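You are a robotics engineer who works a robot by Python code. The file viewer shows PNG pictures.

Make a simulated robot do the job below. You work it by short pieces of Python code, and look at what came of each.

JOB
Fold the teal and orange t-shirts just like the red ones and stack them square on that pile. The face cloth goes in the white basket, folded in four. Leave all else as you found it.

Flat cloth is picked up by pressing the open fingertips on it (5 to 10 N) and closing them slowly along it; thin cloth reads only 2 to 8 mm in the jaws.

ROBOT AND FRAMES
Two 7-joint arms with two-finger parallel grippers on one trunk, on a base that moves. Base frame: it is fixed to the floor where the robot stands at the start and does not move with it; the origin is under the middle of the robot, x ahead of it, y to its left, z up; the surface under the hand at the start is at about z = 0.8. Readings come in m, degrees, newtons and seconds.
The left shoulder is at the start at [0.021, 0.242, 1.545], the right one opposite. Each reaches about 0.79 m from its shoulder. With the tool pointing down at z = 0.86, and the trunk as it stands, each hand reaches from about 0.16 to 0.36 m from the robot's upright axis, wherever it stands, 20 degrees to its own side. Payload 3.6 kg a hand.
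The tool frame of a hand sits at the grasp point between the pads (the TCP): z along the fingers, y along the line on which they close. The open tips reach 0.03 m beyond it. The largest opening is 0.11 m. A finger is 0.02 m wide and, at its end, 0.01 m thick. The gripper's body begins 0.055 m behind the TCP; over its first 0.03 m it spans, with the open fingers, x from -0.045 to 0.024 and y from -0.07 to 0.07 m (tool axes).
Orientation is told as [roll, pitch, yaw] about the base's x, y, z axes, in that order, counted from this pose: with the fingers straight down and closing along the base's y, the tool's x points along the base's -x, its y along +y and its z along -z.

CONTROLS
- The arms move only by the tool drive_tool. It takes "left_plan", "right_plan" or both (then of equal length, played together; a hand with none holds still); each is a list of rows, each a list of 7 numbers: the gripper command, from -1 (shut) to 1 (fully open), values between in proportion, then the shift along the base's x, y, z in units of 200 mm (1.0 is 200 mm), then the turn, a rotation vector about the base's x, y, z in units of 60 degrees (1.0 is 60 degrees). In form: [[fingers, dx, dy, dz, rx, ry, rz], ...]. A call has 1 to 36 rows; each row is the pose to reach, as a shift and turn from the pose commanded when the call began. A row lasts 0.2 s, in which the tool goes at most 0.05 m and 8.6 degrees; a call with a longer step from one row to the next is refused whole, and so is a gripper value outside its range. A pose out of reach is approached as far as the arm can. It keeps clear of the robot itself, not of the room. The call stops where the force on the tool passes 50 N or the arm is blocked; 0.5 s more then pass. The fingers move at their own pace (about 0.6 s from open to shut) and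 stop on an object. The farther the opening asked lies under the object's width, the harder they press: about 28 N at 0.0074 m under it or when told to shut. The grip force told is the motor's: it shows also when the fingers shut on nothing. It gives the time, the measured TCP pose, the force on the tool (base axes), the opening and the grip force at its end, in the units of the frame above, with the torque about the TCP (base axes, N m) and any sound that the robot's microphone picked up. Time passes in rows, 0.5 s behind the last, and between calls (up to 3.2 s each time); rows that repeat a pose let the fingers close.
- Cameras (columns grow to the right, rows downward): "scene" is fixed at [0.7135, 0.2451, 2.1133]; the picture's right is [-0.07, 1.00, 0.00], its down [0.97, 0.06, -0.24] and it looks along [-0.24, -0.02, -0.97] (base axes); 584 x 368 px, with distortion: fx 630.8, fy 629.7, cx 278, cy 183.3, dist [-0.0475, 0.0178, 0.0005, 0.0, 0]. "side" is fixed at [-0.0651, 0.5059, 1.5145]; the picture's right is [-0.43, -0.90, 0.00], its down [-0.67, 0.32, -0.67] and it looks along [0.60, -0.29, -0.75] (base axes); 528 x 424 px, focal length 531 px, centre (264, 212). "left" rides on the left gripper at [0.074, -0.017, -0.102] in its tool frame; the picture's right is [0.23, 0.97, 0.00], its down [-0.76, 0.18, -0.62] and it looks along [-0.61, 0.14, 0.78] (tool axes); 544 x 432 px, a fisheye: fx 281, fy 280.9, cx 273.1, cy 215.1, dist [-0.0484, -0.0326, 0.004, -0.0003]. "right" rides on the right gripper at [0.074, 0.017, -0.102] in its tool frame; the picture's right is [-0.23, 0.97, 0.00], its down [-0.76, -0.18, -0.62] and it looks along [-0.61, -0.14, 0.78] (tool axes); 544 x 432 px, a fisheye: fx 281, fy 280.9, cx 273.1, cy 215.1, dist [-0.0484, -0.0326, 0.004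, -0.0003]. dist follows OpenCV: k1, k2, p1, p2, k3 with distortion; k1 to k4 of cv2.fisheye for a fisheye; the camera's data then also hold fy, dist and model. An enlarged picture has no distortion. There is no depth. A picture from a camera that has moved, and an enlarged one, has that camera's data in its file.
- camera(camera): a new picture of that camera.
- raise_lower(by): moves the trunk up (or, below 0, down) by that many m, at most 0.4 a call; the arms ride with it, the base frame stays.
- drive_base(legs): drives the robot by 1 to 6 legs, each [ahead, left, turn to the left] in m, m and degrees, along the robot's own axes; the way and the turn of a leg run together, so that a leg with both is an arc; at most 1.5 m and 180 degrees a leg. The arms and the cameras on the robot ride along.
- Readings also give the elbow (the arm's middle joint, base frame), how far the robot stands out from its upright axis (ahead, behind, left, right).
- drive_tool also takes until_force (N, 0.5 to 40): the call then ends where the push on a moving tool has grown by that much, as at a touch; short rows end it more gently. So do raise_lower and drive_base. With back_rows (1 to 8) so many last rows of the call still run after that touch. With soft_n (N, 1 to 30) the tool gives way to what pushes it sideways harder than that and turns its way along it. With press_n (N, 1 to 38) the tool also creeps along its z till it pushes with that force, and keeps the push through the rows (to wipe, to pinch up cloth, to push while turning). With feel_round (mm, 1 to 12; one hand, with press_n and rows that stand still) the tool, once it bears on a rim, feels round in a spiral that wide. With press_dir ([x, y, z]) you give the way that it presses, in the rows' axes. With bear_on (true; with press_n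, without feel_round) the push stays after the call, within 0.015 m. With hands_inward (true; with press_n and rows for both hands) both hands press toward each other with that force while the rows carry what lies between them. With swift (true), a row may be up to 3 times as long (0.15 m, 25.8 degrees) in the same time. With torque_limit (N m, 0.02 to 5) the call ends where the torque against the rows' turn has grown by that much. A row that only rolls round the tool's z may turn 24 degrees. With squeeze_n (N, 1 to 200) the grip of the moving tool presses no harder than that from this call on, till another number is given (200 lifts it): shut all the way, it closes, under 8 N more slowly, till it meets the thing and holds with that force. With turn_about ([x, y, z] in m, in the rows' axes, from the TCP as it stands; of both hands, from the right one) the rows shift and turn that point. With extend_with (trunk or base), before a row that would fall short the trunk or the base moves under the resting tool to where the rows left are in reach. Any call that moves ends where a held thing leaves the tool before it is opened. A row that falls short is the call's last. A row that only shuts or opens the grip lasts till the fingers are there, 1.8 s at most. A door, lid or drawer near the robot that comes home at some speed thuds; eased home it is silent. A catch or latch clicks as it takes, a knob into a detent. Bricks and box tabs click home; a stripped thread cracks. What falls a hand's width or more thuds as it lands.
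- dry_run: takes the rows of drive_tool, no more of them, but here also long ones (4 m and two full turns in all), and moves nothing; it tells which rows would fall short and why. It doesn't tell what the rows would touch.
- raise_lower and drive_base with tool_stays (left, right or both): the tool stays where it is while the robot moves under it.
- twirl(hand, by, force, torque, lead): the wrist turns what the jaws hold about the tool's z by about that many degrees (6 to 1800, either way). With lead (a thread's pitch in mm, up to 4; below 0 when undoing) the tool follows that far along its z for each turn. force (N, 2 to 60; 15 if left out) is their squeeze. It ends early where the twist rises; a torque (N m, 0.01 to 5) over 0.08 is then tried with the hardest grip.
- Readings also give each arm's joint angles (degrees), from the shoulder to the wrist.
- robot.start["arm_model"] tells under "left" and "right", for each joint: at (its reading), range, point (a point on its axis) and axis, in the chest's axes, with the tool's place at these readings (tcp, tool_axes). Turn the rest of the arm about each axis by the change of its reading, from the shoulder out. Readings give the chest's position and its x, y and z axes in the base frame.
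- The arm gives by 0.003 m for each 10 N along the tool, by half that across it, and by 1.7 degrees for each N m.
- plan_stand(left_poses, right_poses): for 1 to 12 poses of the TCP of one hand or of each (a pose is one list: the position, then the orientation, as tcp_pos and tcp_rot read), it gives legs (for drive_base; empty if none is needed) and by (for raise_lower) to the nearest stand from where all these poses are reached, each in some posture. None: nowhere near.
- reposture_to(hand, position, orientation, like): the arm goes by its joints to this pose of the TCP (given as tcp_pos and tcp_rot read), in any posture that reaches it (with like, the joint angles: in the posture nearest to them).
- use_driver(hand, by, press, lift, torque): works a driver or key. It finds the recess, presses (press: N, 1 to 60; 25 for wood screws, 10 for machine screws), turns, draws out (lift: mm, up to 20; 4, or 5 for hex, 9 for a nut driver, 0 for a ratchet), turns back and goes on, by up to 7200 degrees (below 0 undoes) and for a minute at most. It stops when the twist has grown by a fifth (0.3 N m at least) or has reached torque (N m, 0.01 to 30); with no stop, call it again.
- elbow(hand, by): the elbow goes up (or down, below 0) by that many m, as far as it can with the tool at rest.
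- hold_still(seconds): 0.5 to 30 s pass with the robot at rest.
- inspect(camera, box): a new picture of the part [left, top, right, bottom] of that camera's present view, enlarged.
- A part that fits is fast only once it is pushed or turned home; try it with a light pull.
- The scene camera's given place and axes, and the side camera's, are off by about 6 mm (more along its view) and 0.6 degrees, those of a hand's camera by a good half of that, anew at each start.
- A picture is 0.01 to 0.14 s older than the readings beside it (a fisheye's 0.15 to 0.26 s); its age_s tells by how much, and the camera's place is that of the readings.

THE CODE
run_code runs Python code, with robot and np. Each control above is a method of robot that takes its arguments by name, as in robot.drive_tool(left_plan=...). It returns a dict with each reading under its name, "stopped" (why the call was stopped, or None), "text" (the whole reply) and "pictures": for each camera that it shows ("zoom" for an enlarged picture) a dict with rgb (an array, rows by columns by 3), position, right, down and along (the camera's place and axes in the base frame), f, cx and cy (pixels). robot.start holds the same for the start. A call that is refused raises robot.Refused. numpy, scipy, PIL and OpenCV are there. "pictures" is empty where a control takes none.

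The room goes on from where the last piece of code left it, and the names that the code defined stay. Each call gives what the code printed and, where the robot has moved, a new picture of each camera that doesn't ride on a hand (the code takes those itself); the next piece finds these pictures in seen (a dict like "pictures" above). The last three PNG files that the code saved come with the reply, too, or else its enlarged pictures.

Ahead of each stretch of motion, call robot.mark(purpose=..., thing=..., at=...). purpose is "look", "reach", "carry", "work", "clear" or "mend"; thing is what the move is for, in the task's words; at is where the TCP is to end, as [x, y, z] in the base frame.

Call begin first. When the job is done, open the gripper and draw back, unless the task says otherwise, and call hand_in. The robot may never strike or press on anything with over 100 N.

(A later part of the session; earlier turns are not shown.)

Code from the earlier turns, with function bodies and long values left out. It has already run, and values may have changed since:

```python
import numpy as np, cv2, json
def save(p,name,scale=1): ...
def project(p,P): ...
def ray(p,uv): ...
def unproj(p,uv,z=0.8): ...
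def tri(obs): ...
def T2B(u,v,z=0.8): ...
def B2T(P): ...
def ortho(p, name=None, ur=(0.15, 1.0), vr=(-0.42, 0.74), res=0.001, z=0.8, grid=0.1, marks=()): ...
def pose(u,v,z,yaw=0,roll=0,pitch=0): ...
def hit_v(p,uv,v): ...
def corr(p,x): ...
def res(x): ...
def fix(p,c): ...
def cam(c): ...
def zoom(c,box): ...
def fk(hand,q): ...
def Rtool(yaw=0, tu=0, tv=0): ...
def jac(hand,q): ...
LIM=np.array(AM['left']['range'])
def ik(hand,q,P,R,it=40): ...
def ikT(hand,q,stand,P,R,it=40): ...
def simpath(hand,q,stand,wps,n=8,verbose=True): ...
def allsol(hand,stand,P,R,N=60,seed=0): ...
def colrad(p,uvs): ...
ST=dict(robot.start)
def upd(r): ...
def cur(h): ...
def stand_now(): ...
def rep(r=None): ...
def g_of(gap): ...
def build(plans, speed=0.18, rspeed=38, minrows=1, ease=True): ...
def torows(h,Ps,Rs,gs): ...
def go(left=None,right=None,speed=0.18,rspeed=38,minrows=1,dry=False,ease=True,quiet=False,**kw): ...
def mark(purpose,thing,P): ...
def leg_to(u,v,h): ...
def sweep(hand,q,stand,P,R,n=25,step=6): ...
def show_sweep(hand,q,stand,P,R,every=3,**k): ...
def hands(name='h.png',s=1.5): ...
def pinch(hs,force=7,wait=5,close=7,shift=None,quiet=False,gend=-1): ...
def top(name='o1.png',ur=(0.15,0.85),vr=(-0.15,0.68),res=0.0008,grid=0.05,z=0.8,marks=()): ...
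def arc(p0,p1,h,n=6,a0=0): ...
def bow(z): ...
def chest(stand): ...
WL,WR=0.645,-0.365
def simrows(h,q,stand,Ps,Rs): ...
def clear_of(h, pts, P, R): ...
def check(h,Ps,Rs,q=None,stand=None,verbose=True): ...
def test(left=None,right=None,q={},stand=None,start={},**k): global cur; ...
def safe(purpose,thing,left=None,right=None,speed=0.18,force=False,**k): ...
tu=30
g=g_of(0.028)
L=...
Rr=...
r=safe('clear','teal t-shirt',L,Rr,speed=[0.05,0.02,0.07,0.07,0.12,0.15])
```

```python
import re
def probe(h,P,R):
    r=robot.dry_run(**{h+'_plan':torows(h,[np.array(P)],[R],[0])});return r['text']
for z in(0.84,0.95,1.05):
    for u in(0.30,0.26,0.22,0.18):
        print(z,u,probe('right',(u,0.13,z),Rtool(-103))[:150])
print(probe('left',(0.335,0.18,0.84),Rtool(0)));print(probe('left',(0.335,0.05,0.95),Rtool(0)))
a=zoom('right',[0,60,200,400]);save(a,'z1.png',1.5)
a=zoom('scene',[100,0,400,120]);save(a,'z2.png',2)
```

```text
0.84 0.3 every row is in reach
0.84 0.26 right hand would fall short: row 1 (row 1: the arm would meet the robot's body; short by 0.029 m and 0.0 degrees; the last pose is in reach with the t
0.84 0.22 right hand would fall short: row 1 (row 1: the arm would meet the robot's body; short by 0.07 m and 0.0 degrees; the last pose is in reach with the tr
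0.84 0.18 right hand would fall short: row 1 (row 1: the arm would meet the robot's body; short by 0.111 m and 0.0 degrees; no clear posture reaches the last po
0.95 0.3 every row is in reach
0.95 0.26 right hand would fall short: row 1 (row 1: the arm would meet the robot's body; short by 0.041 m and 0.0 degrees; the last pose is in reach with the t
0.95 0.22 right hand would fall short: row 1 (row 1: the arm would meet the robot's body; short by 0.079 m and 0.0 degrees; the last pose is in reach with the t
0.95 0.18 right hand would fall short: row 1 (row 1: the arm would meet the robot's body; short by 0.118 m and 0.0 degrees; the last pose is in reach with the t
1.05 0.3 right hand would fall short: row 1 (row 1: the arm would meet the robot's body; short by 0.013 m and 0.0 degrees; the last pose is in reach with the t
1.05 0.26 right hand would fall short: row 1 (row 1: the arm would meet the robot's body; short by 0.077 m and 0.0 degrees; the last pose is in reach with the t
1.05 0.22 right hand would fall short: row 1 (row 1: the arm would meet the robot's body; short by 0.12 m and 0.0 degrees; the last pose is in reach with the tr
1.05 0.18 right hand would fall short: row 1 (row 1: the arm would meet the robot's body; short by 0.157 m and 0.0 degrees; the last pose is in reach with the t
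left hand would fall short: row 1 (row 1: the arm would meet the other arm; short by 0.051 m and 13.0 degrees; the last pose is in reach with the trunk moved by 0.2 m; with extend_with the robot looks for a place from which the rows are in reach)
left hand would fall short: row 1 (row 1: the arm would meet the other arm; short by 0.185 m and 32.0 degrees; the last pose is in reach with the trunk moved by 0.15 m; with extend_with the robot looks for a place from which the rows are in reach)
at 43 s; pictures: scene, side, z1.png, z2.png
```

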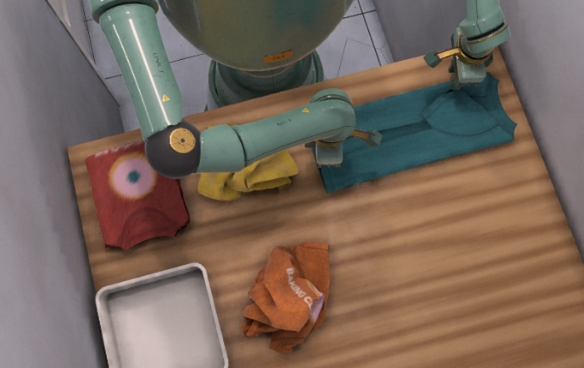

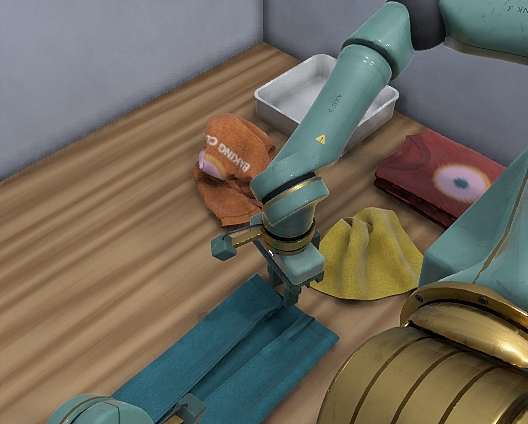

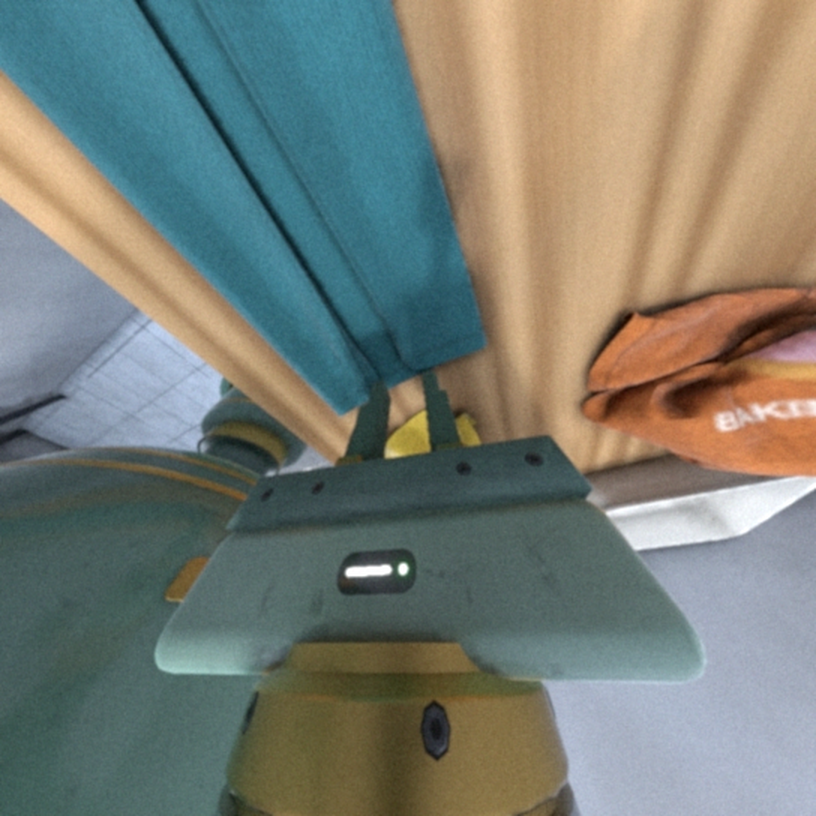

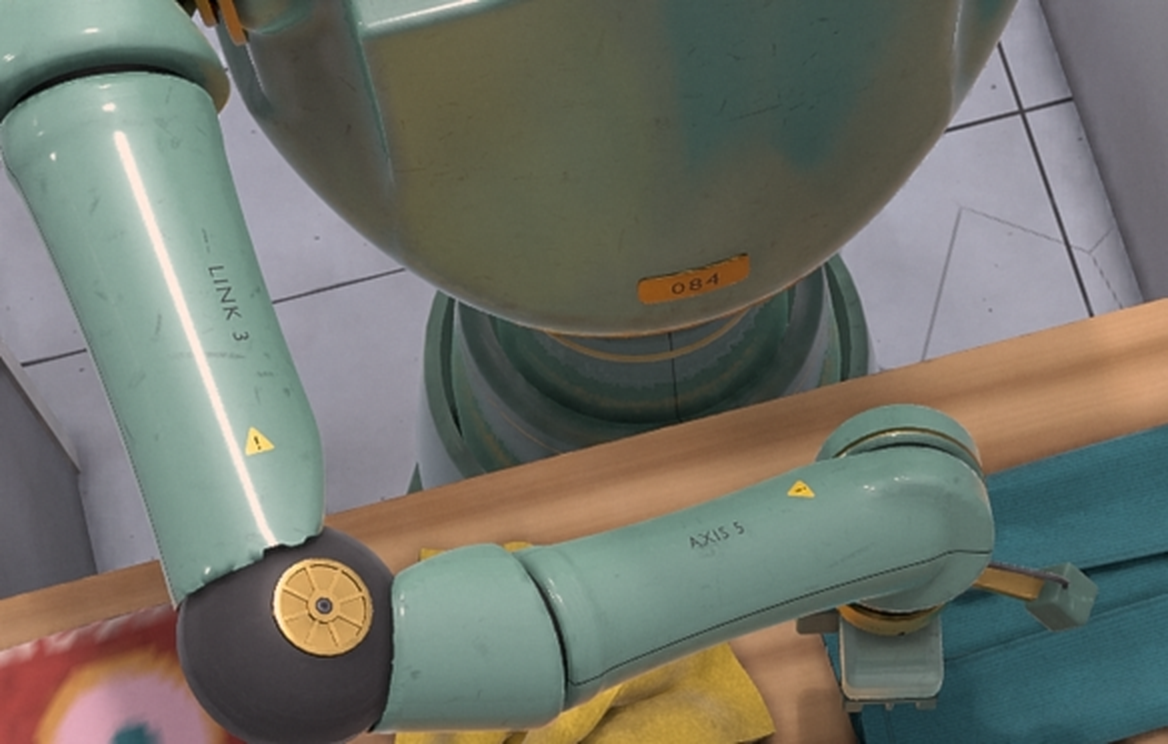

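```python
def worst(pts):
    S,E,W=pts[1],pts[3],pts[5];a=(W-S)/np.linalg.norm(W-S);c=S+a*((E-S)@a);r=np.linalg.norm(E-c)*np.sqrt(1-a[1]**2)
    return c[1]-r,c[1]+r
def check(h,Ps,Rs,q=None,stand=None,verbose=True):
    q=ST[h+'_joint angles'] if q is None else q;stand=stand_now() if stand is None else stand
    o=simrows(h,np.array(q,float),stand,Ps,Rs);Q=np.array([a[0] for a in o]);e=max(a[1] for a in o)
    mg=np.minimum(Q-LIM[:,0],LIM[:,1]-Q).min(0);cl=np.array([clear_of(h,*a[2:]) for a in o]);ev=np.array([a[2][3,1] for a in o])
    w=np.array([worst(a[2]) for a in o]);wc=min(WL-w[:,1].max(),w[:,0].min()-WR)-0.075
    ec=min(WL-ev.max(),ev.min()-WR)-0.075
    ok=e<0.002 and mg.min()>3 and cl[:,0].min()>0.008 and (wc>0 or (ec>0.05 and min(mg[[0,2,4,5,6]])>22 and mg[1]>10 and mg[3]>7))
    if verbose: print(h,'OK' if ok else 'BAD','err %.3f'%e,'mg',mg.round(0),'wall %.3f elb %.3f worst %.3f low %.3f'%(cl[:,0].min(),ec,wc,cl[:,1].min()),'q',Q[-1].round(0),'elb',o[-1][2][3].round(3))
    return ok,Q[-1]
def stand_of(u,v,h,z):
    f=np.interp(z,[1.1,1.225,1.394,1.545],[0.075,0.042,0.009,0.0]);a=np.radians(h)
    return (u+f*np.cos(a),v+f*np.sin(a),h,z)
qn={h:np.array(ST[h+'_joint angles']) for h in('left','right')}
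q=simpath('left',[-27,10,27,137,57,-94,107],stand_now(),[((0.298,0.498,0.853),Rtool(90,3)),((0.3086,0.491,0.8744),Rtool(77))])
for B1 in[(0.0,0.06,15),(0.0,0.05,20)]:
    print(B1);s=stand_of(*B1,1.224)
    ok,q1=test(left=[((0.27,0.38,0.87),Rtool(70)),((0.325,0.19,0.865),Rtool(0,8))],right=[((0.42,0.19,0.87),Rtool(-130)),((0.452,0.19,0.865),Rtool(-180))],q=qn,stand=s)
    ok,q2=test(left=[((0.325,0.18,0.84),),((0.325,0.05,0.95),),((0.325,0.22,1.0),)],right=[((0.452,0.18,0.84),),((0.452,0.05,0.95),),((0.452,0.22,1.0),)],q=q1,stand=s)
    for B2,z in[((0.04,0.11,38),1.224),((0.04,0.11,38),1.30)]:
        s2=stand_of(*B2,z);q3={}
        for h in q2:
            qq=q2[h];c,Rc=chest(s);p,r,_=fk(h,qq);P,R=Rc@p+c,Rc@r
            for a in np.linspace(0,1,8): qq,e,pts=ikT(h,qq,tuple(np.array(s)*(1-a)+np.array(s2)*a),P,R)
            q3[h]=qq
        test(left=[((0.325,0.36,0.94),),((0.325,0.42,0.86),),((0.325,0.47,0.86),)],right=[((0.452,0.36,0.94),),((0.452,0.42,0.86),),((0.452,0.47,0.86),)],q=q3,stand=s2)
```

```text
left [0.298 0.498 0.853] err 0.000 q [ -21.   26.   19.  136.   86. -138.  149.] elbow [0.01  0.512 0.962] [0.444 0.512]
left [0.3086 0.491  0.8744] err 0.000 q [ -17.   36.   14.  136.   98. -144.  152.] elbow [0.039 0.558 0.983] [0.518 0.558]
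(0.0, 0.06, 15)
left BAD err 0.000 mg [51. 31. 98.  8. 64.  6. 14.] wall 0.068 elb 0.063 worst -0.052 low 0.859 q [  24.    8.  -49.  117.   79. -153.  104.] elb [0.099 0.359 0.93 ]
right OK err 0.000 mg [ 80.  25.  35.  46.  35.  75. 110.] wall 0.209 elb 0.204 worst 0.192 low 0.920 q [  82.    6. -100.   76. -129.   89.   62.] elb [ 0.415 -0.086  1.135]
left BAD err 0.000 mg [88. 16. 74. 16. 34.  2. 21.] wall 0.110 elb 0.105 worst 0.066 low 0.857 q [  61.   22.  -62.  128.  130. -158.  142.] elb [0.215 0.465 1.059]
right OK err 0.000 mg [ 73.  26.  46.  35.  34.  62. 108.] wall 0.064 elb 0.059 worst 0.054 low 0.897 q [  97.    3.  -96.   78. -121.  102.   58.] elb [ 0.422 -0.066  1.218]
left BAD err 0.000 mg [92. 20. 76. 27. 38.  2. 38.] wall 0.084 elb 0.079 worst -0.045 low 0.864 q [  29.    9.  -31.  103.   74. -140.   52.] elb [0.03  0.45  0.943]
right OK err 0.000 mg [75. 15. 50. 25. 35. 61. 88.] wall 0.105 elb 0.260 worst 0.257 low 0.915 q [  80.   -8.  -96.   42. -125.   89.   64.] elb [0.422 0.193 1.129]
left BAD err 0.000 mg [92. 18. 83. 34. 65.  2. 61.] wall 0.105 elb 0.103 worst -0.015 low 0.911 q [  29.   14.  -41.   89.   63. -111.   38.] elb [0.01  0.467 1.03 ]
right BAD err 0.045 mg [86.  3. 48.  9. 33. 70. 88.] wall 0.105 elb 0.260 worst 0.248 low 0.915 q [  68.  -17.  -96.   14. -121.   79.   52.] elb [0.337 0.211 1.17 ]
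(0.0, 0.05, 20)
left BAD err 0.000 mg [52. 28. 97.  9. 63.  7. 15.] wall 0.082 elb 0.077 worst -0.041 low 0.862 q [  26.    5.  -50.  113.   78. -150.   98.] elb [0.087 0.346 0.933]
right OK err 0.000 mg [ 80.  25.  35.  45.  34.  74. 106.] wall 0.207 elb 0.202 worst 0.191 low 0.920 q [  81.   12. -100.   81. -130.   90.   66.] elb [ 0.434 -0.088  1.135]
left BAD err 0.000 mg [90. 13. 74. 20. 35.  2. 26.] wall 0.122 elb 0.117 worst 0.073 low 0.861 q [  61.   18.  -62.  124.  129. -159.  137.] elb [0.191 0.453 1.055]
right OK err 0.000 mg [ 74.  32.  46.  31.  33.  62. 104.] wall 0.062 elb 0.057 worst 0.052 low 0.897 q [  96.    9.  -95.   83. -121.  102.   62.] elb [ 0.441 -0.068  1.217]
left BAD err 0.000 mg [92. 20. 76. 27. 38.  2. 38.] wall 0.084 elb 0.079 worst -0.045 low 0.864 q [  29.    9.  -31.  103.   74. -140.   52.] elb [0.03  0.45  0.943]
right OK err 0.000 mg [75. 15. 50. 25. 35. 61. 88.] wall 0.105 elb 0.260 worst 0.257 low 0.915 q [  80.   -8.  -96.   42. -125.   89.   63.] elb [0.422 0.193 1.129]
left BAD err 0.000 mg [92. 18. 83. 34. 65.  2. 61.] wall 0.105 elb 0.103 worst -0.015 low 0.911 q [  29.   14.  -41.   89.   63. -111.   38.] elb [0.01  0.467 1.03 ]
right BAD err 0.045 mg [86.  3. 48.  9. 33. 70. 88.] wall 0.105 elb 0.260 worst 0.248 low 0.915 q [  68.  -17.  -96.   14. -122.   79.   52.] elb [0.337 0.211 1.17 ]
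at 43 s; pictures: none, as the robot has not moved
```

```python
def to_here(stand,P,R):
    c,Rc=chest(stand);c0,R0_=chest(stand_now());M=R0_@Rc.T
    return M@(np.array(P)-c)+c0,M@R
def emul(stand,left=None,right=None):
    kw={}
    for h,w in(('left',left),('right',right)):
        if w is None: continue
        T=[to_here(stand,a[0],a[1]) for a in w];kw[h+'_plan']=torows(h,[t[0] for t in T],[t[1] for t in T],[-1]*len(T))
    t=robot.dry_run(**kw)['text'];print('  dry:',t[:420]);return t
def foldpath(un,uf,ve,vd,lean):
    base=[(0.18,0.865,0),(0.18,0.84,0),((0.18+vd)/2,0.905,0),(vd,0.95,0),((vd+ve)/2,1.0,lean*0.4),(ve-0.05,0.93,lean*0.9),(ve-0.008,0.86,lean),(ve+0.04,0.858,lean+8)]
    return [((un,v,z),Rtool(0,4,l)) for v,z,l in base],[((uf,v,z),Rtool(-180,-3,l)) for v,z,l in base]
for B in[(0.0,0.03,25),(0.01,0.04,30),(0.0,0.06,30)]:
    print(B);s=stand_of(*B,1.224)
    L,Rr=foldpath(0.325,0.452,0.357,0.04,15)
    ok,q1=test(left=[((0.22,0.36,0.87),Rtool(70,10)),L[0]],right=[((0.40,0.19,0.87),Rtool(-130)),Rr[0]],q=qn,stand=s)
    sw=sweep('left',q1['left'],s,*L[0],n=30);q1['left']=min(sw,key=lambda a:abs(a[1][2]-1.10))[0];print(q1['left'].round())
    test(left=L[1:],right=Rr[1:],q=q1,stand=s)
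    emul(s,L,Rr)
```

```text
(0.0, 0.03, 25)
left BAD err 0.000 mg [50. 25. 95.  8. 69. 11. 22.] wall 0.125 elb 0.136 worst -0.018 low 0.862 q [  30.    2.  -52.  106.   85. -153.   99.] elb [0.088 0.325 0.943]
right OK err 0.000 mg [ 80.  25.  35.  45.  37.  74. 106.] wall 0.197 elb 0.192 worst 0.183 low 0.919 q [  81.   17.  -98.   83. -127.   90.   66.] elb [ 0.452 -0.098  1.133]
[  73.   14.  -97.  106.   91. -100.  101.]
left OK err 0.000 mg [78. 13. 49. 28. 47. 47. 52.] wall 0.055 elb 0.050 worst 0.049 low 0.880 q [  74.   35.  -97.  106.   85. -112.   89.] elb [0.116 0.52  1.112]
right BAD err 0.003 mg [ 77.   2.  48.  19.  36.  66. 104.] wall 0.050 elb 0.045 worst 0.041 low 0.880 q [  75.  -21.  -90.   21. -109.   63.   46.] elb [0.336 0.073 1.119]
  dry: every row is in reach
(0.01, 0.04, 30)
left BAD err 0.000 mg [50. 21. 91.  7. 69. 12. 21.] wall 0.108 elb 0.137 worst -0.023 low 0.860 q [  32.   -2.  -56.  104.   83. -151.   97.] elb [0.085 0.324 0.946]
right OK err 0.000 mg [80. 26. 35. 41. 34. 74. 99.] wall 0.197 elb 0.192 worst 0.181 low 0.919 q [  80.   27.  -98.   93. -130.   90.   73.] elb [ 0.482 -0.098  1.133]
[  75.    8. -100.  104.   92.  -98.  100.]
left OK err 0.000 mg [76.  7. 46. 30. 47. 50. 55.] wall 0.056 elb 0.051 worst 0.051 low 0.880 q [  76.   28. -101.  104.   86. -111.   89.] elb [0.116 0.519 1.116]
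right OK err 0.000 mg [77. 19. 48. 21. 33. 66. 98.] wall 0.051 elb 0.046 worst 0.041 low 0.880 q [  73.   -4.  -85.   49. -124.   67.   63.] elb [0.405 0.047 1.098]
  dry: every row is in reach
(0.0, 0.06, 30)
left BAD err 0.000 mg [51. 19. 88.  7. 69. 13. 19.] wall 0.090 elb 0.116 worst -0.043 low 0.859 q [  33.   -4.  -59.  100.   81. -148.   96.] elb [0.089 0.334 0.952]
right OK err 0.000 mg [ 80.  26.  35.  39.  34.  75. 100.] wall 0.198 elb 0.193 worst 0.181 low 0.919 q [  80.   30.  -99.   95. -129.   89.   72.] elb [ 0.475 -0.097  1.137]
[ 74.   4. -99. 100.  92. -99. 100.]
left BAD err 0.000 mg [78.  3. 47. 34. 47. 48. 55.] wall 0.050 elb 0.045 worst 0.044 low 0.880 q [  76.   24. -100.  102.   87. -113.   91.] elb [0.12  0.525 1.111]
right OK err 0.000 mg [ 77.  24.  48.  21.  34.  67. 100.] wall 0.051 elb 0.046 worst 0.041 low 0.880 q [  73.    1.  -86.   55. -124.   67.   65.] elb [0.41  0.045 1.097]
  dry: every row is in reach
at 43 s; pictures: scene, side
```

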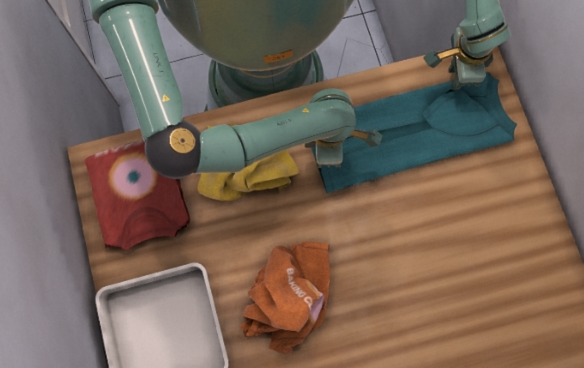

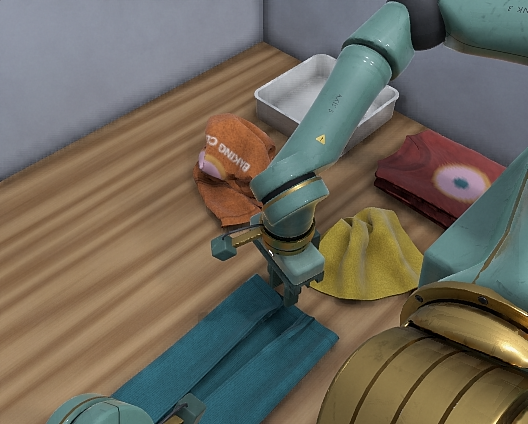

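```python
mark('reach','teal t-shirt',(0.325,0.18,0.865))
r=upd(robot.drive_base(legs=[leg_to(0.01,0.04,30)]));rep(r);print(r['stands out'])
for P,Rl in[((0.25,0.29,0.87),Rtool(50,12,0)),((0.27,0.26,0.87),Rtool(35,12,-5)),((0.27,0.26,0.87),Rtool(60,15,-5))]:
    out=build({'left':[(P,Rl)]});o=simrows('left',np.array(ST['left_joint angles']),stand_now(),*out['left'][:2])
    print(P)
    for a in o: print(a[0].round(),a[2][3].round(3),np.round(worst(a[2]),3))
```

```text
stopped: None t 45.0
left T [0.0489 0.4853 0.8742] z-ax [ 0.01  0.   -1.  ] yaw 108 gap 0.0284 F [ 0.   0.1 -0.1] elb [-0.226  0.416  0.995] q [ -18.   39.   13.  136.   96. -137.  150.]
right T [0.2851 0.2584 0.877 ] z-ax [ 0.  0. -1.] yaw -72 gap 0.0277 F [ 0.   0.1 -0.2] elb [0.445 0.042 1.175] q [  90.    1. -112.  100. -125.   82.    2.]
stand [ 0.051  0.063 30.9    1.223]
[0.44, 0.32, 0.52, 0.3]
(0.25, 0.29, 0.87)
[ -16.   39.    9.  137.   94. -138.  150.] [-0.217  0.418  0.99 ] [0.204 0.585]
[ -12.   38.    1.  139.   92. -140.  149.] [-0.198  0.42   0.98 ] [0.169 0.59 ]
[  -6.   36.   -8.  140.   90. -142.  149.] [-0.175  0.421  0.968] [0.136 0.593]
[  -1.   34.  -16.  139.   88. -144.  147.] [-0.15   0.417  0.956] [0.106 0.592]
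[   3.   30.  -23.  138.   86. -147.  145.] [-0.123  0.41   0.944] [0.081 0.587]
[   7.   26.  -29.  136.   83. -148.  141.] [-0.097  0.399  0.934] [0.061 0.578]
[  10.   21.  -34.  134.   80. -148.  136.] [-0.071  0.387  0.927] [0.045 0.566]
[  13.   17.  -38.  130.   76. -147.  130.] [-0.046  0.375  0.923] [0.034 0.55 ]
[  15.   16.  -40.  128.   74. -146.  127.] [-0.033  0.37   0.922] [0.029 0.542]
(0.27, 0.26, 0.87)
[ -16.   39.    9.  137.   95. -138.  149.] [-0.217  0.417  0.99 ] [0.204 0.585]
[ -12.   38.    1.  139.   93. -139.  148.] [-0.199  0.419  0.98 ] [0.17 0.59]
[  -7.   36.   -7.  140.   91. -141.  146.] [-0.177  0.419  0.968] [0.138 0.593]
[  -2.   33.  -14.  140.   89. -144.  143.] [-0.153  0.416  0.956] [0.11  0.592]
[   2.   30.  -21.  139.   87. -146.  140.] [-0.127  0.408  0.944] [0.085 0.588]
[   6.   26.  -27.  137.   85. -147.  136.] [-0.101  0.398  0.935] [0.065 0.58 ]
[   9.   22.  -32.  134.   83. -148.  130.] [-0.075  0.386  0.927] [0.049 0.569]
[  12.   17.  -36.  131.   80. -147.  123.] [-0.05   0.373  0.922] [0.038 0.554]
[  15.   13.  -40.  127.   77. -144.  116.] [-0.025  0.362  0.921] [0.03  0.538]
[  17.   12.  -42.  125.   75. -142.  111.] [-0.013  0.357  0.921] [0.027 0.529]
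(0.27, 0.26, 0.87)
[ -16.   39.    9.  138.   94. -138.  150.] [-0.217  0.417  0.989] [0.202 0.585]
[ -11.   37.    0.  139.   92. -139.  151.] [-0.196  0.417  0.977] [0.165 0.591]
[  -6.   35.   -8.  140.   89. -141.  151.] [-0.172  0.415  0.963] [0.131 0.593]
[  -1.   31.  -16.  140.   87. -143.  150.] [-0.145  0.408  0.949] [0.1   0.591]
[   3.   27.  -23.  138.   83. -144.  148.] [-0.117  0.396  0.937] [0.074 0.585]
[   6.   22.  -29.  136.   80. -144.  145.] [-0.09   0.381  0.927] [0.054 0.574]
[   9.   17.  -34.  132.   75. -143.  139.] [-0.063  0.366  0.92 ] [0.039 0.559]
[  13.   13.  -38.  128.   71. -140.  134.] [-0.037  0.354  0.918] [0.028 0.541]
[  14.   11.  -41.  126.   69. -138.  131.] [-0.024  0.349  0.918] [0.025 0.531]
at 45 s; pictures: scene, side
```

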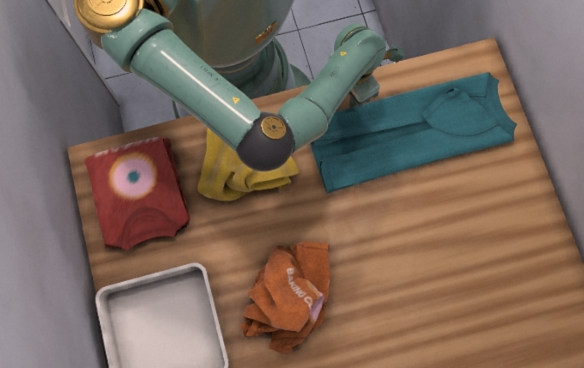

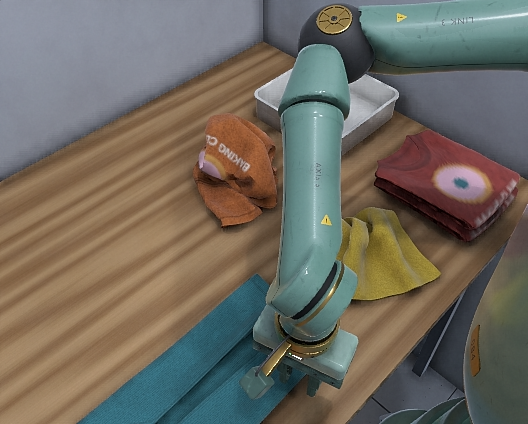

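```python
g=g_of(0.034)
L=[((0.19,0.39,0.868),Rtool(80,14,4),g),((0.275,0.27,0.868),Rtool(45,15,0))]
Rr=[((0.38,0.215,0.875),Rtool(-110),g),((0.445,0.185,0.87),Rtool(-145))]
test(L,Rr)
r=safe('reach','teal t-shirt',L,Rr,speed=0.2,force=True)
q=top(ur=(0.2,0.6),vr=(0.05,0.68),res=0.0006)
```

```text
left BAD err 0.000 mg [ 51.  35. 104.   7.  71.  25.  23.] wall 0.107 elb 0.153 worst -0.023 low 0.850 q [  16.   12.  -43.  125.   66. -139.  117.] elb [-0.017  0.355  0.92 ]
right OK err 0.000 mg [ 80.  26.  35.  43.  35.  78. 126.] wall 0.211 elb 0.206 worst 0.186 low 0.925 q [  85.   26. -105.   98. -129.   86.   46.] elb [ 0.494 -0.084  1.155]
left BAD err 0.000 mg [ 51.  35. 104.   7.  71.  25.  23.] wall 0.107 elb 0.153 worst -0.023 low 0.850 q [  16.   12.  -43.  125.   66. -139.  117.] elb [-0.017  0.355  0.92 ]
right OK err 0.000 mg [ 80.  26.  35.  43.  35.  78. 126.] wall 0.211 elb 0.206 worst 0.186 low 0.925 q [  85.   26. -105.   98. -129.   86.   46.] elb [ 0.494 -0.084  1.155]
10 rows; every row is in reach
10 rows
stopped: None t 47.5
left T [0.2753 0.2691 0.8678] z-ax [ 0.26  0.   -0.97] yaw 44 gap 0.0326 F [0.4 0.2 0. ] elb [-0.017  0.353  0.919] q [  16.   12.  -43.  125.   65. -139.  117.]
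right T [0.4448 0.1841 0.8697] z-ax [-0. -0. -1.] yaw -145 gap 0.0337 F [0.2 0.2 0.1] elb [ 0.493 -0.085  1.154] q [  85.   26. -104.   98. -129.   86.   46.]
stand [ 0.051  0.063 30.9    1.223]
at 48 s; pictures: scene, side, o1.png
```

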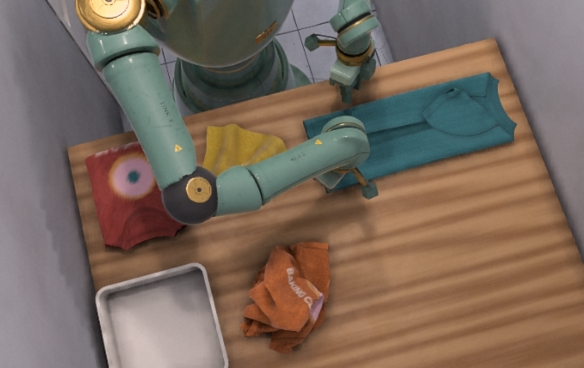

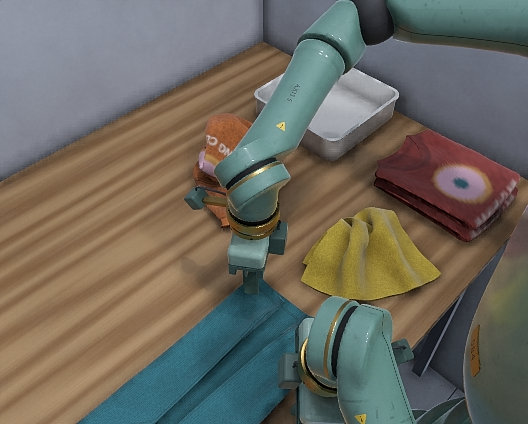

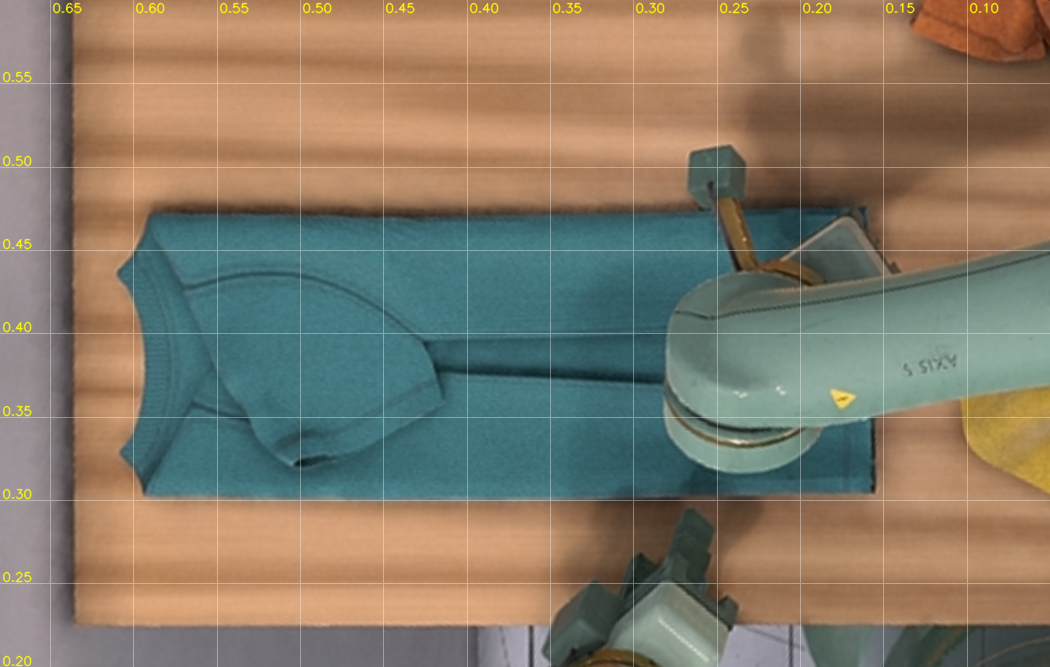

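```python
mark('reach','teal t-shirt',(0.32,0.171,0.855))
r=upd(robot.elbow(hand='left',by=0.15));rep(r)
g=g_of(0.04)
L=[((0.320,0.171,0.855),Rtool(0,8,7),g)];Rr=[((0.446,0.175,0.855),Rtool(-180,-3,7),g)]
r=safe('reach','teal t-shirt',L,Rr,speed=0.15)
pl,pr=hands()
a=ortho(pl,'o1.png',ur=(0.23,0.45),vr=(0.08,0.30),res=0.0004,grid=0.02,z=0.805)
b=ortho(pr,'o2.png',ur=(0.33,0.55),vr=(0.08,0.30),res=0.0004,grid=0.02,z=0.805)
```

```text
stopped: None t 49.2
left T [0.2747 0.2701 0.8678] z-ax [ 0.26 -0.   -0.97] yaw 44 gap 0.0326 F [ 0.1 -0.1 -0.1] elb [0.077 0.518 1.068] q [  64.   31.  -93.  125.   73. -100.  141.]
right T [0.4448 0.1844 0.87  ] z-ax [-0. -0. -1.] yaw -145 gap 0.0337 F [-0.1  0.1 -0.2] elb [ 0.493 -0.085  1.155] q [  85.   26. -104.   98. -129.   86.   46.]
stand [ 0.05   0.063 30.9    1.223]
left OK err 0.000 mg [100.  27.  47.  20.  77.  54.  34.] wall 0.063 elb 0.058 worst 0.051 low 0.897 q [  70.    4. -100.  104.   87. -110.  109.] elb [0.186 0.414 1.076]
right OK err 0.000 mg [86. 50. 43. 44. 31. 78. 94.] wall 0.169 elb 0.164 worst 0.153 low 0.900 q [  76.   33.  -96.  100. -133.   82.   78.] elb [ 0.487 -0.126  1.118]
7 rows; every row is in reach
7 rows
stopped: None t 51.0
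left T [0.3209 0.1702 0.8551] z-ax [ 0.13  0.12 -0.98] yaw 1 gap 0.0386 F [-0.2  0.2 -0.2] elb [0.187 0.413 1.076] q [  70.    3. -100.  104.   88. -110.  109.]
right T [0.4462 0.1752 0.8546] z-ax [-0.05  0.12 -0.99] yaw 180 gap 0.0397 F [0.  0.  0.1] elb [ 0.487 -0.126  1.118] q [  75.   33.  -95.  100. -133.   83.   78.]
stand [ 0.051  0.062 30.9    1.223]
at 51 s; pictures: scene, side, h.png, o1.png, o2.png
```

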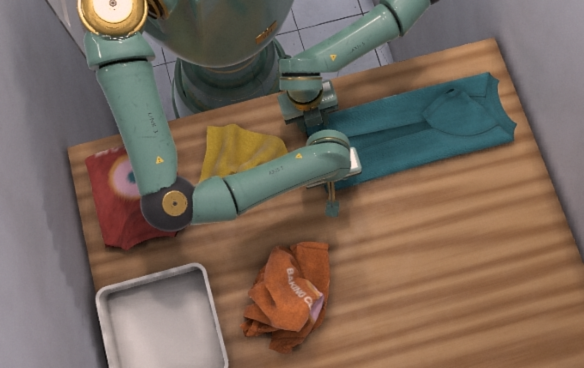

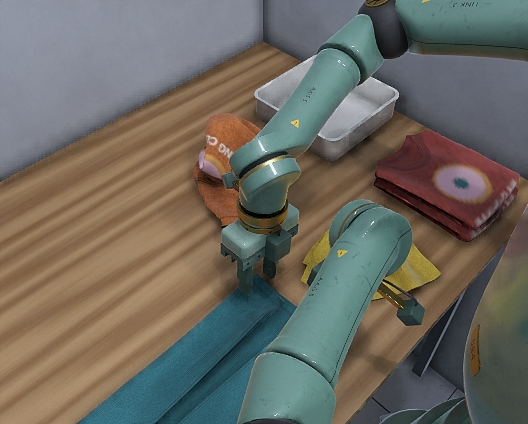

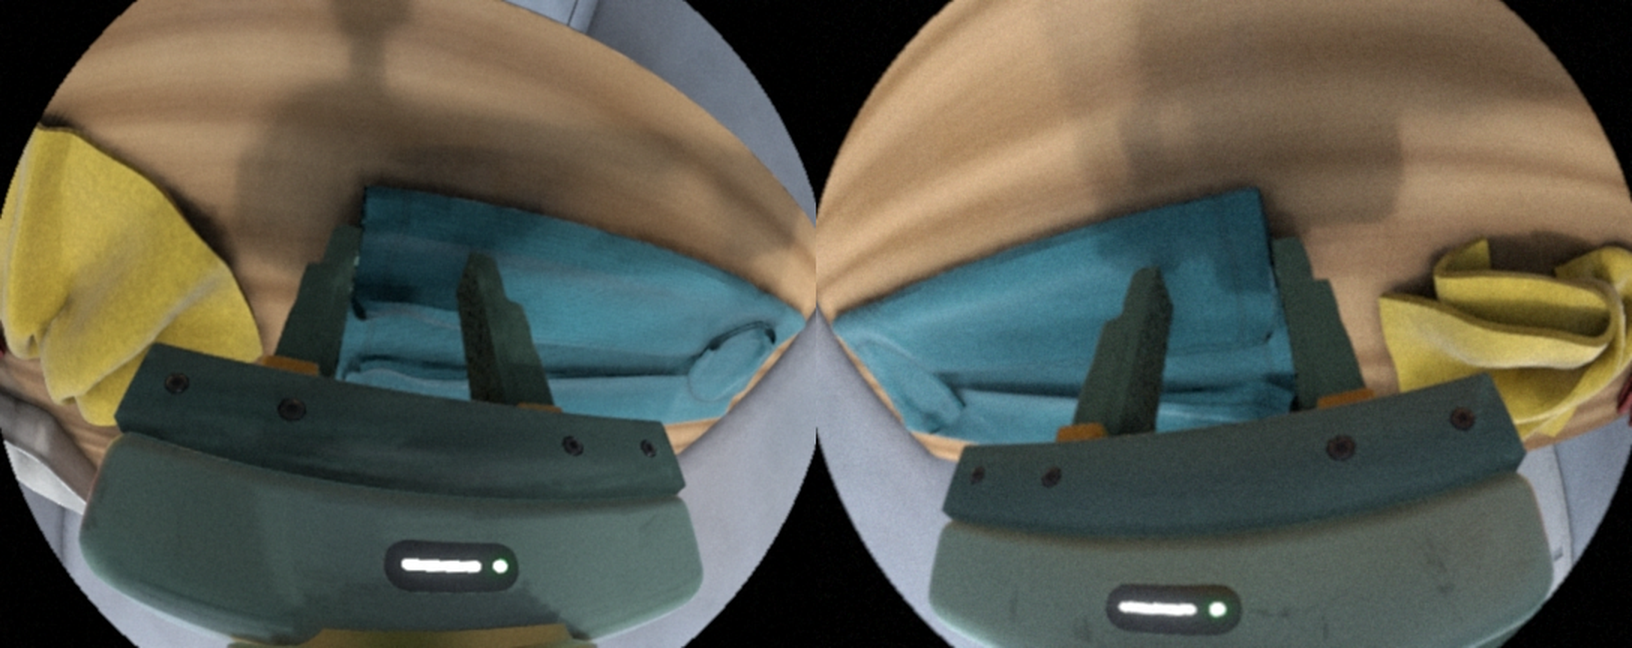

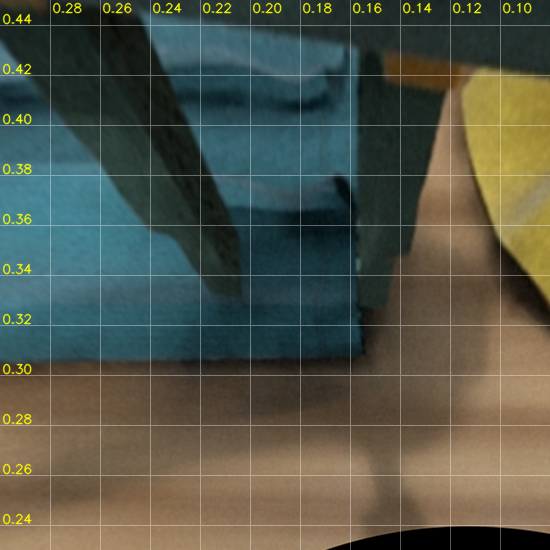

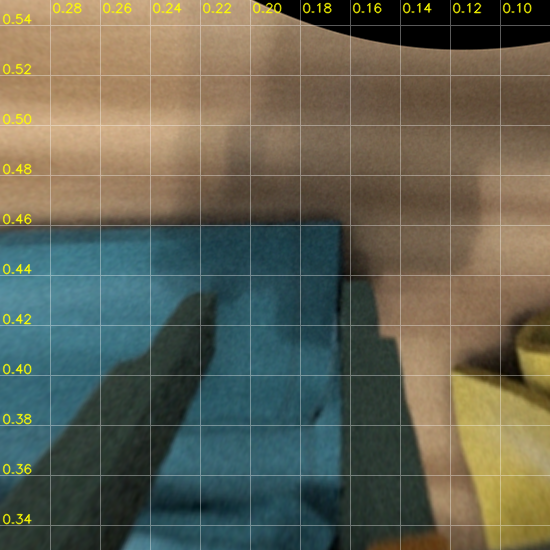

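```python
mark('reach','teal t-shirt',(0.322,0.169,0.836))
go(left=[((0.322,0.169,0.839),)],right=[((0.444,0.174,0.839),)],speed=0.05,quiet=True)
r=pinch(['left','right'],force=8,wait=4,close=7)
hands()
```

```text
stopped: None t 60.1
left T [0.3224 0.1694 0.8354] z-ax [ 0.14  0.13 -0.98] yaw 1 gap 0.008 F [-0.3 -0.2  8.3] elb [0.182 0.408 1.065] q [  68.    3. -101.  101.   84. -108.  107.]
right T [0.4432 0.1764 0.8327] z-ax [-0.05  0.12 -0.99] yaw 180 gap 0.0074 F [0.3 0.1 7.7] elb [ 0.482 -0.123  1.105] q [  73.   32.  -96.   98. -135.   80.   78.]
stand [ 0.05   0.062 30.9    1.223]
{'left': 8.8, 'right': 11.3}
at 60 s; pictures: scene, side, h.png
```

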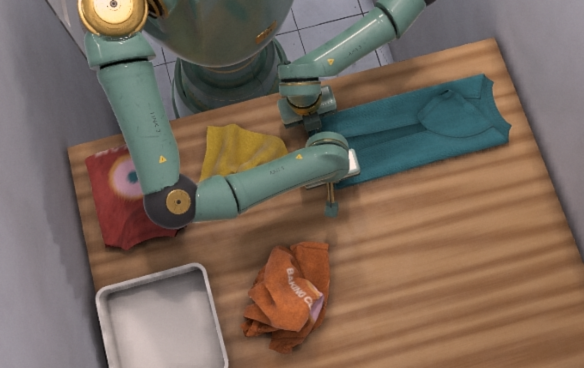

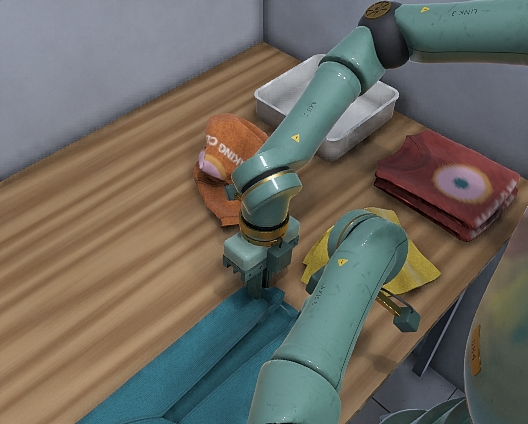

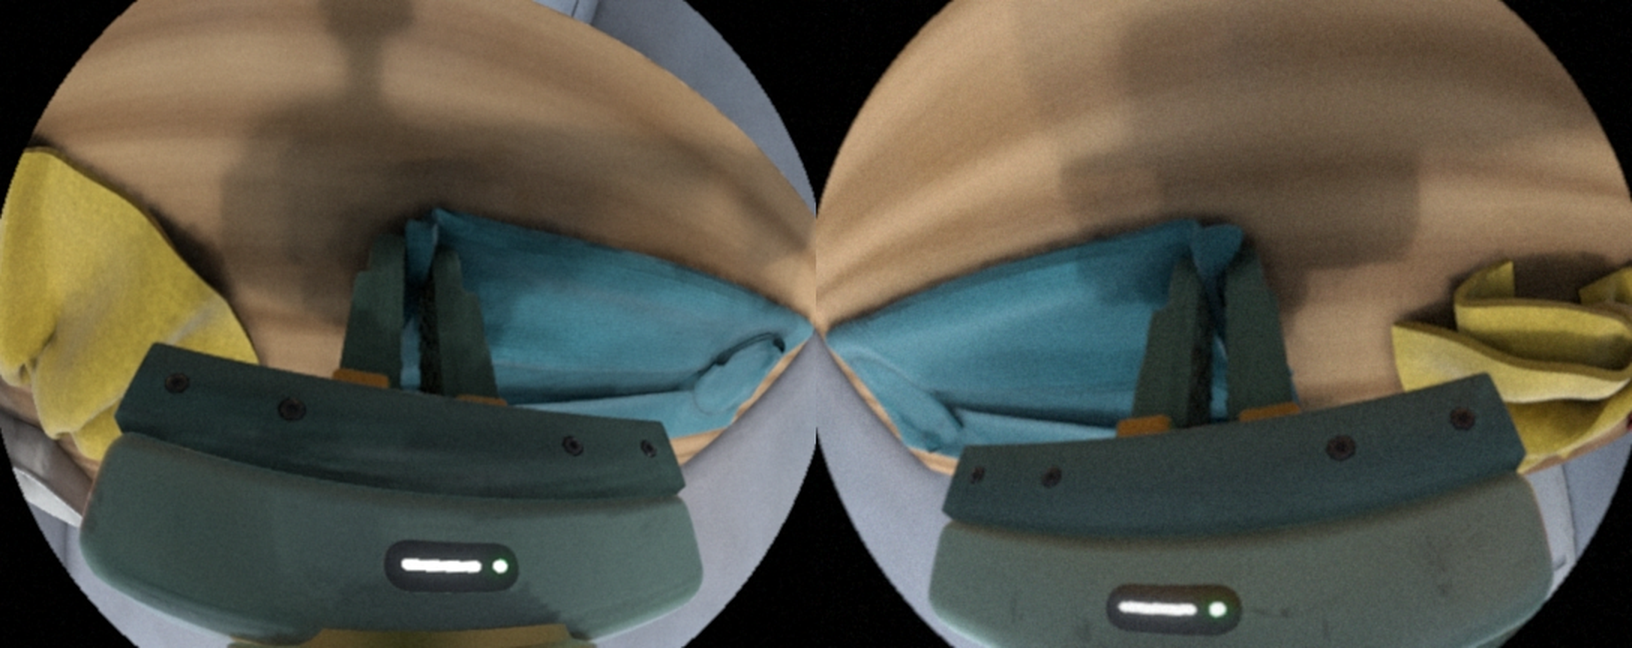

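```python
def hem(v,z,l): return ((0.322,v,z),Rtool(0,7,l)),((0.444,v+0.005,z-0.002),Rtool(-180,-3,l))
W=[hem(0.165,0.865,7),hem(0.125,0.92,6),hem(0.04,0.95,5)]
r=safe('work','teal t-shirt',[w[0] for w in W],[w[1] for w in W],speed=0.12)
hands();q=top(ur=(0.2,0.6),vr=(-0.05,0.6),res=0.0006)
```

```text
left OK err 0.000 mg [89.  4. 47. 39. 57. 47. 48.] wall 0.166 elb 0.161 worst 0.160 low 0.891 q [  81.  -19.  -96.   96.  107. -117.  124.] elb [0.244 0.308 1.14 ]
right OK err 0.000 mg [85. 55. 51. 17. 30. 72. 94.] wall 0.039 elb 0.034 worst 0.029 low 0.891 q [  85.   59.  -94.  127. -129.   92.   73.] elb [ 0.477 -0.256  1.182]
8 rows; every row is in reach
8 rows
stopped: None t 62.3
left T [0.322 0.041 0.947] z-ax [ 0.12  0.08 -0.99] yaw 0 gap 0.0059 F [ 0.6  0.3 -0.3] elb [0.244 0.31  1.139] q [  80.  -19.  -96.   96.  106. -116.  124.]
right T [0.4445 0.0438 0.9436] z-ax [-0.05  0.09 -0.99] yaw 180 gap 0.0073 F [-0.1  0.3 -0.1] elb [ 0.476 -0.257  1.179] q [  84.   59.  -94.  127. -129.   92.   72.]
stand [ 0.051  0.063 30.9    1.224]
at 62 s; pictures: scene, side, h.png, o1.png
```

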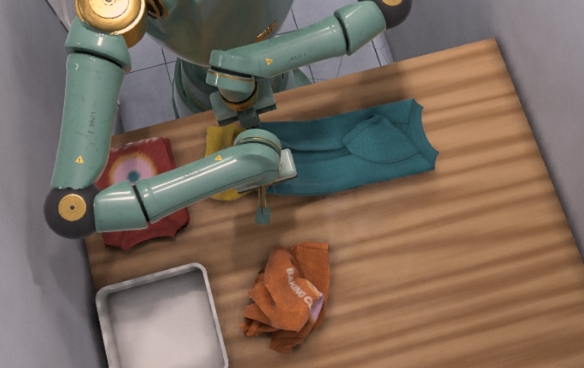

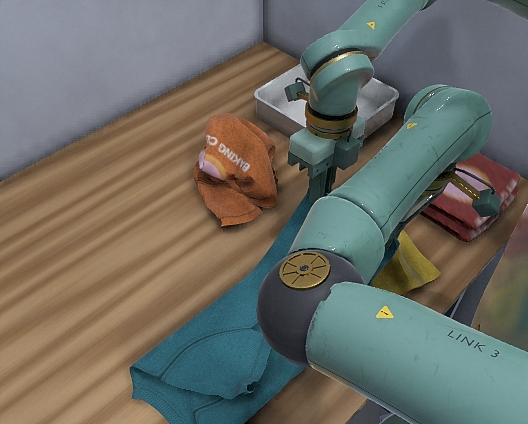

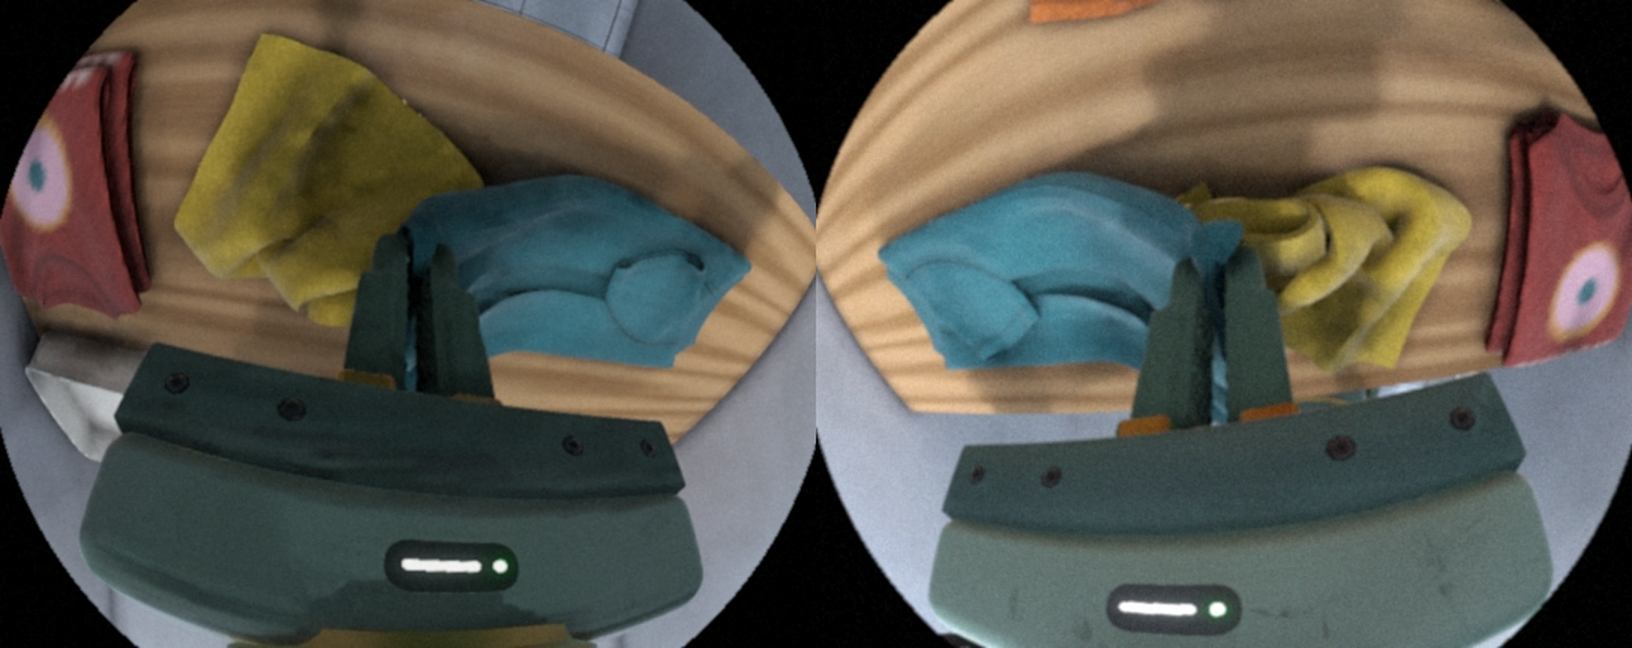

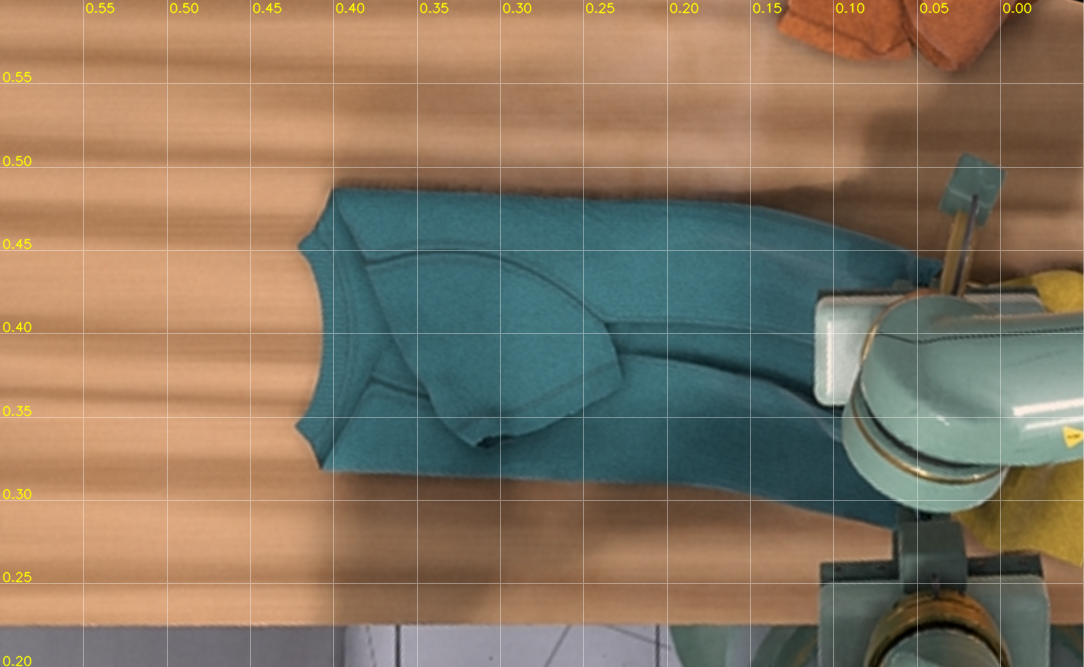

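```python
def hem(v,z,l,du,dv): return ((0.322+du,v,z),Rtool(-du*140,7,l)),((0.444+du,v+dv,z-0.002),Rtool(-180-du*140,-3,l))
W=[hem(0.10,0.975,6,0.003,0.003),hem(0.19,0.985,8,0.008,0.0),hem(0.275,0.952,11,0.012,-0.002),hem(0.335,0.897,14,0.015,-0.004),hem(0.358,0.862,15,0.016,-0.004)]
r=safe('work','teal t-shirt',[w[0] for w in W],[w[1] for w in W],speed=0.14)
hands();q=top(ur=(0.2,0.6),vr=(-0.05,0.6),res=0.0006)
```

```text
left OK err 0.000 mg [83.  6. 52. 30. 51. 42. 48.] wall 0.068 elb 0.063 worst 0.056 low 0.894 q [  68.   26.  -89.  105.   84. -112.   84.] elb [0.107 0.507 1.082]
right OK err 0.000 mg [82. 26. 54. 18. 35. 68. 96.] wall 0.049 elb 0.044 worst 0.040 low 0.894 q [  75.    3.  -88.   59. -127.   76.   68.] elb [0.435 0.024 1.105]
14 rows; every row is in reach
14 rows
stopped: None t 65.9
left T [0.3379 0.3582 0.8622] z-ax [ 0.12  0.25 -0.96] yaw -1 gap 0.0059 F [ 1.  -0.1  0.3] elb [0.108 0.508 1.086] q [  69.   26.  -90.  105.   84. -111.   84.]
right T [0.46   0.3539 0.8607] z-ax [-0.05  0.26 -0.97] yaw 177 gap 0.0073 F [-0.8 -0.1  0. ] elb [0.433 0.024 1.105] q [  74.    3.  -88.   59. -128.   77.   68.]
stand [ 0.051  0.063 30.9    1.224]
at 66 s; pictures: scene, side, h.png, o1.png
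```

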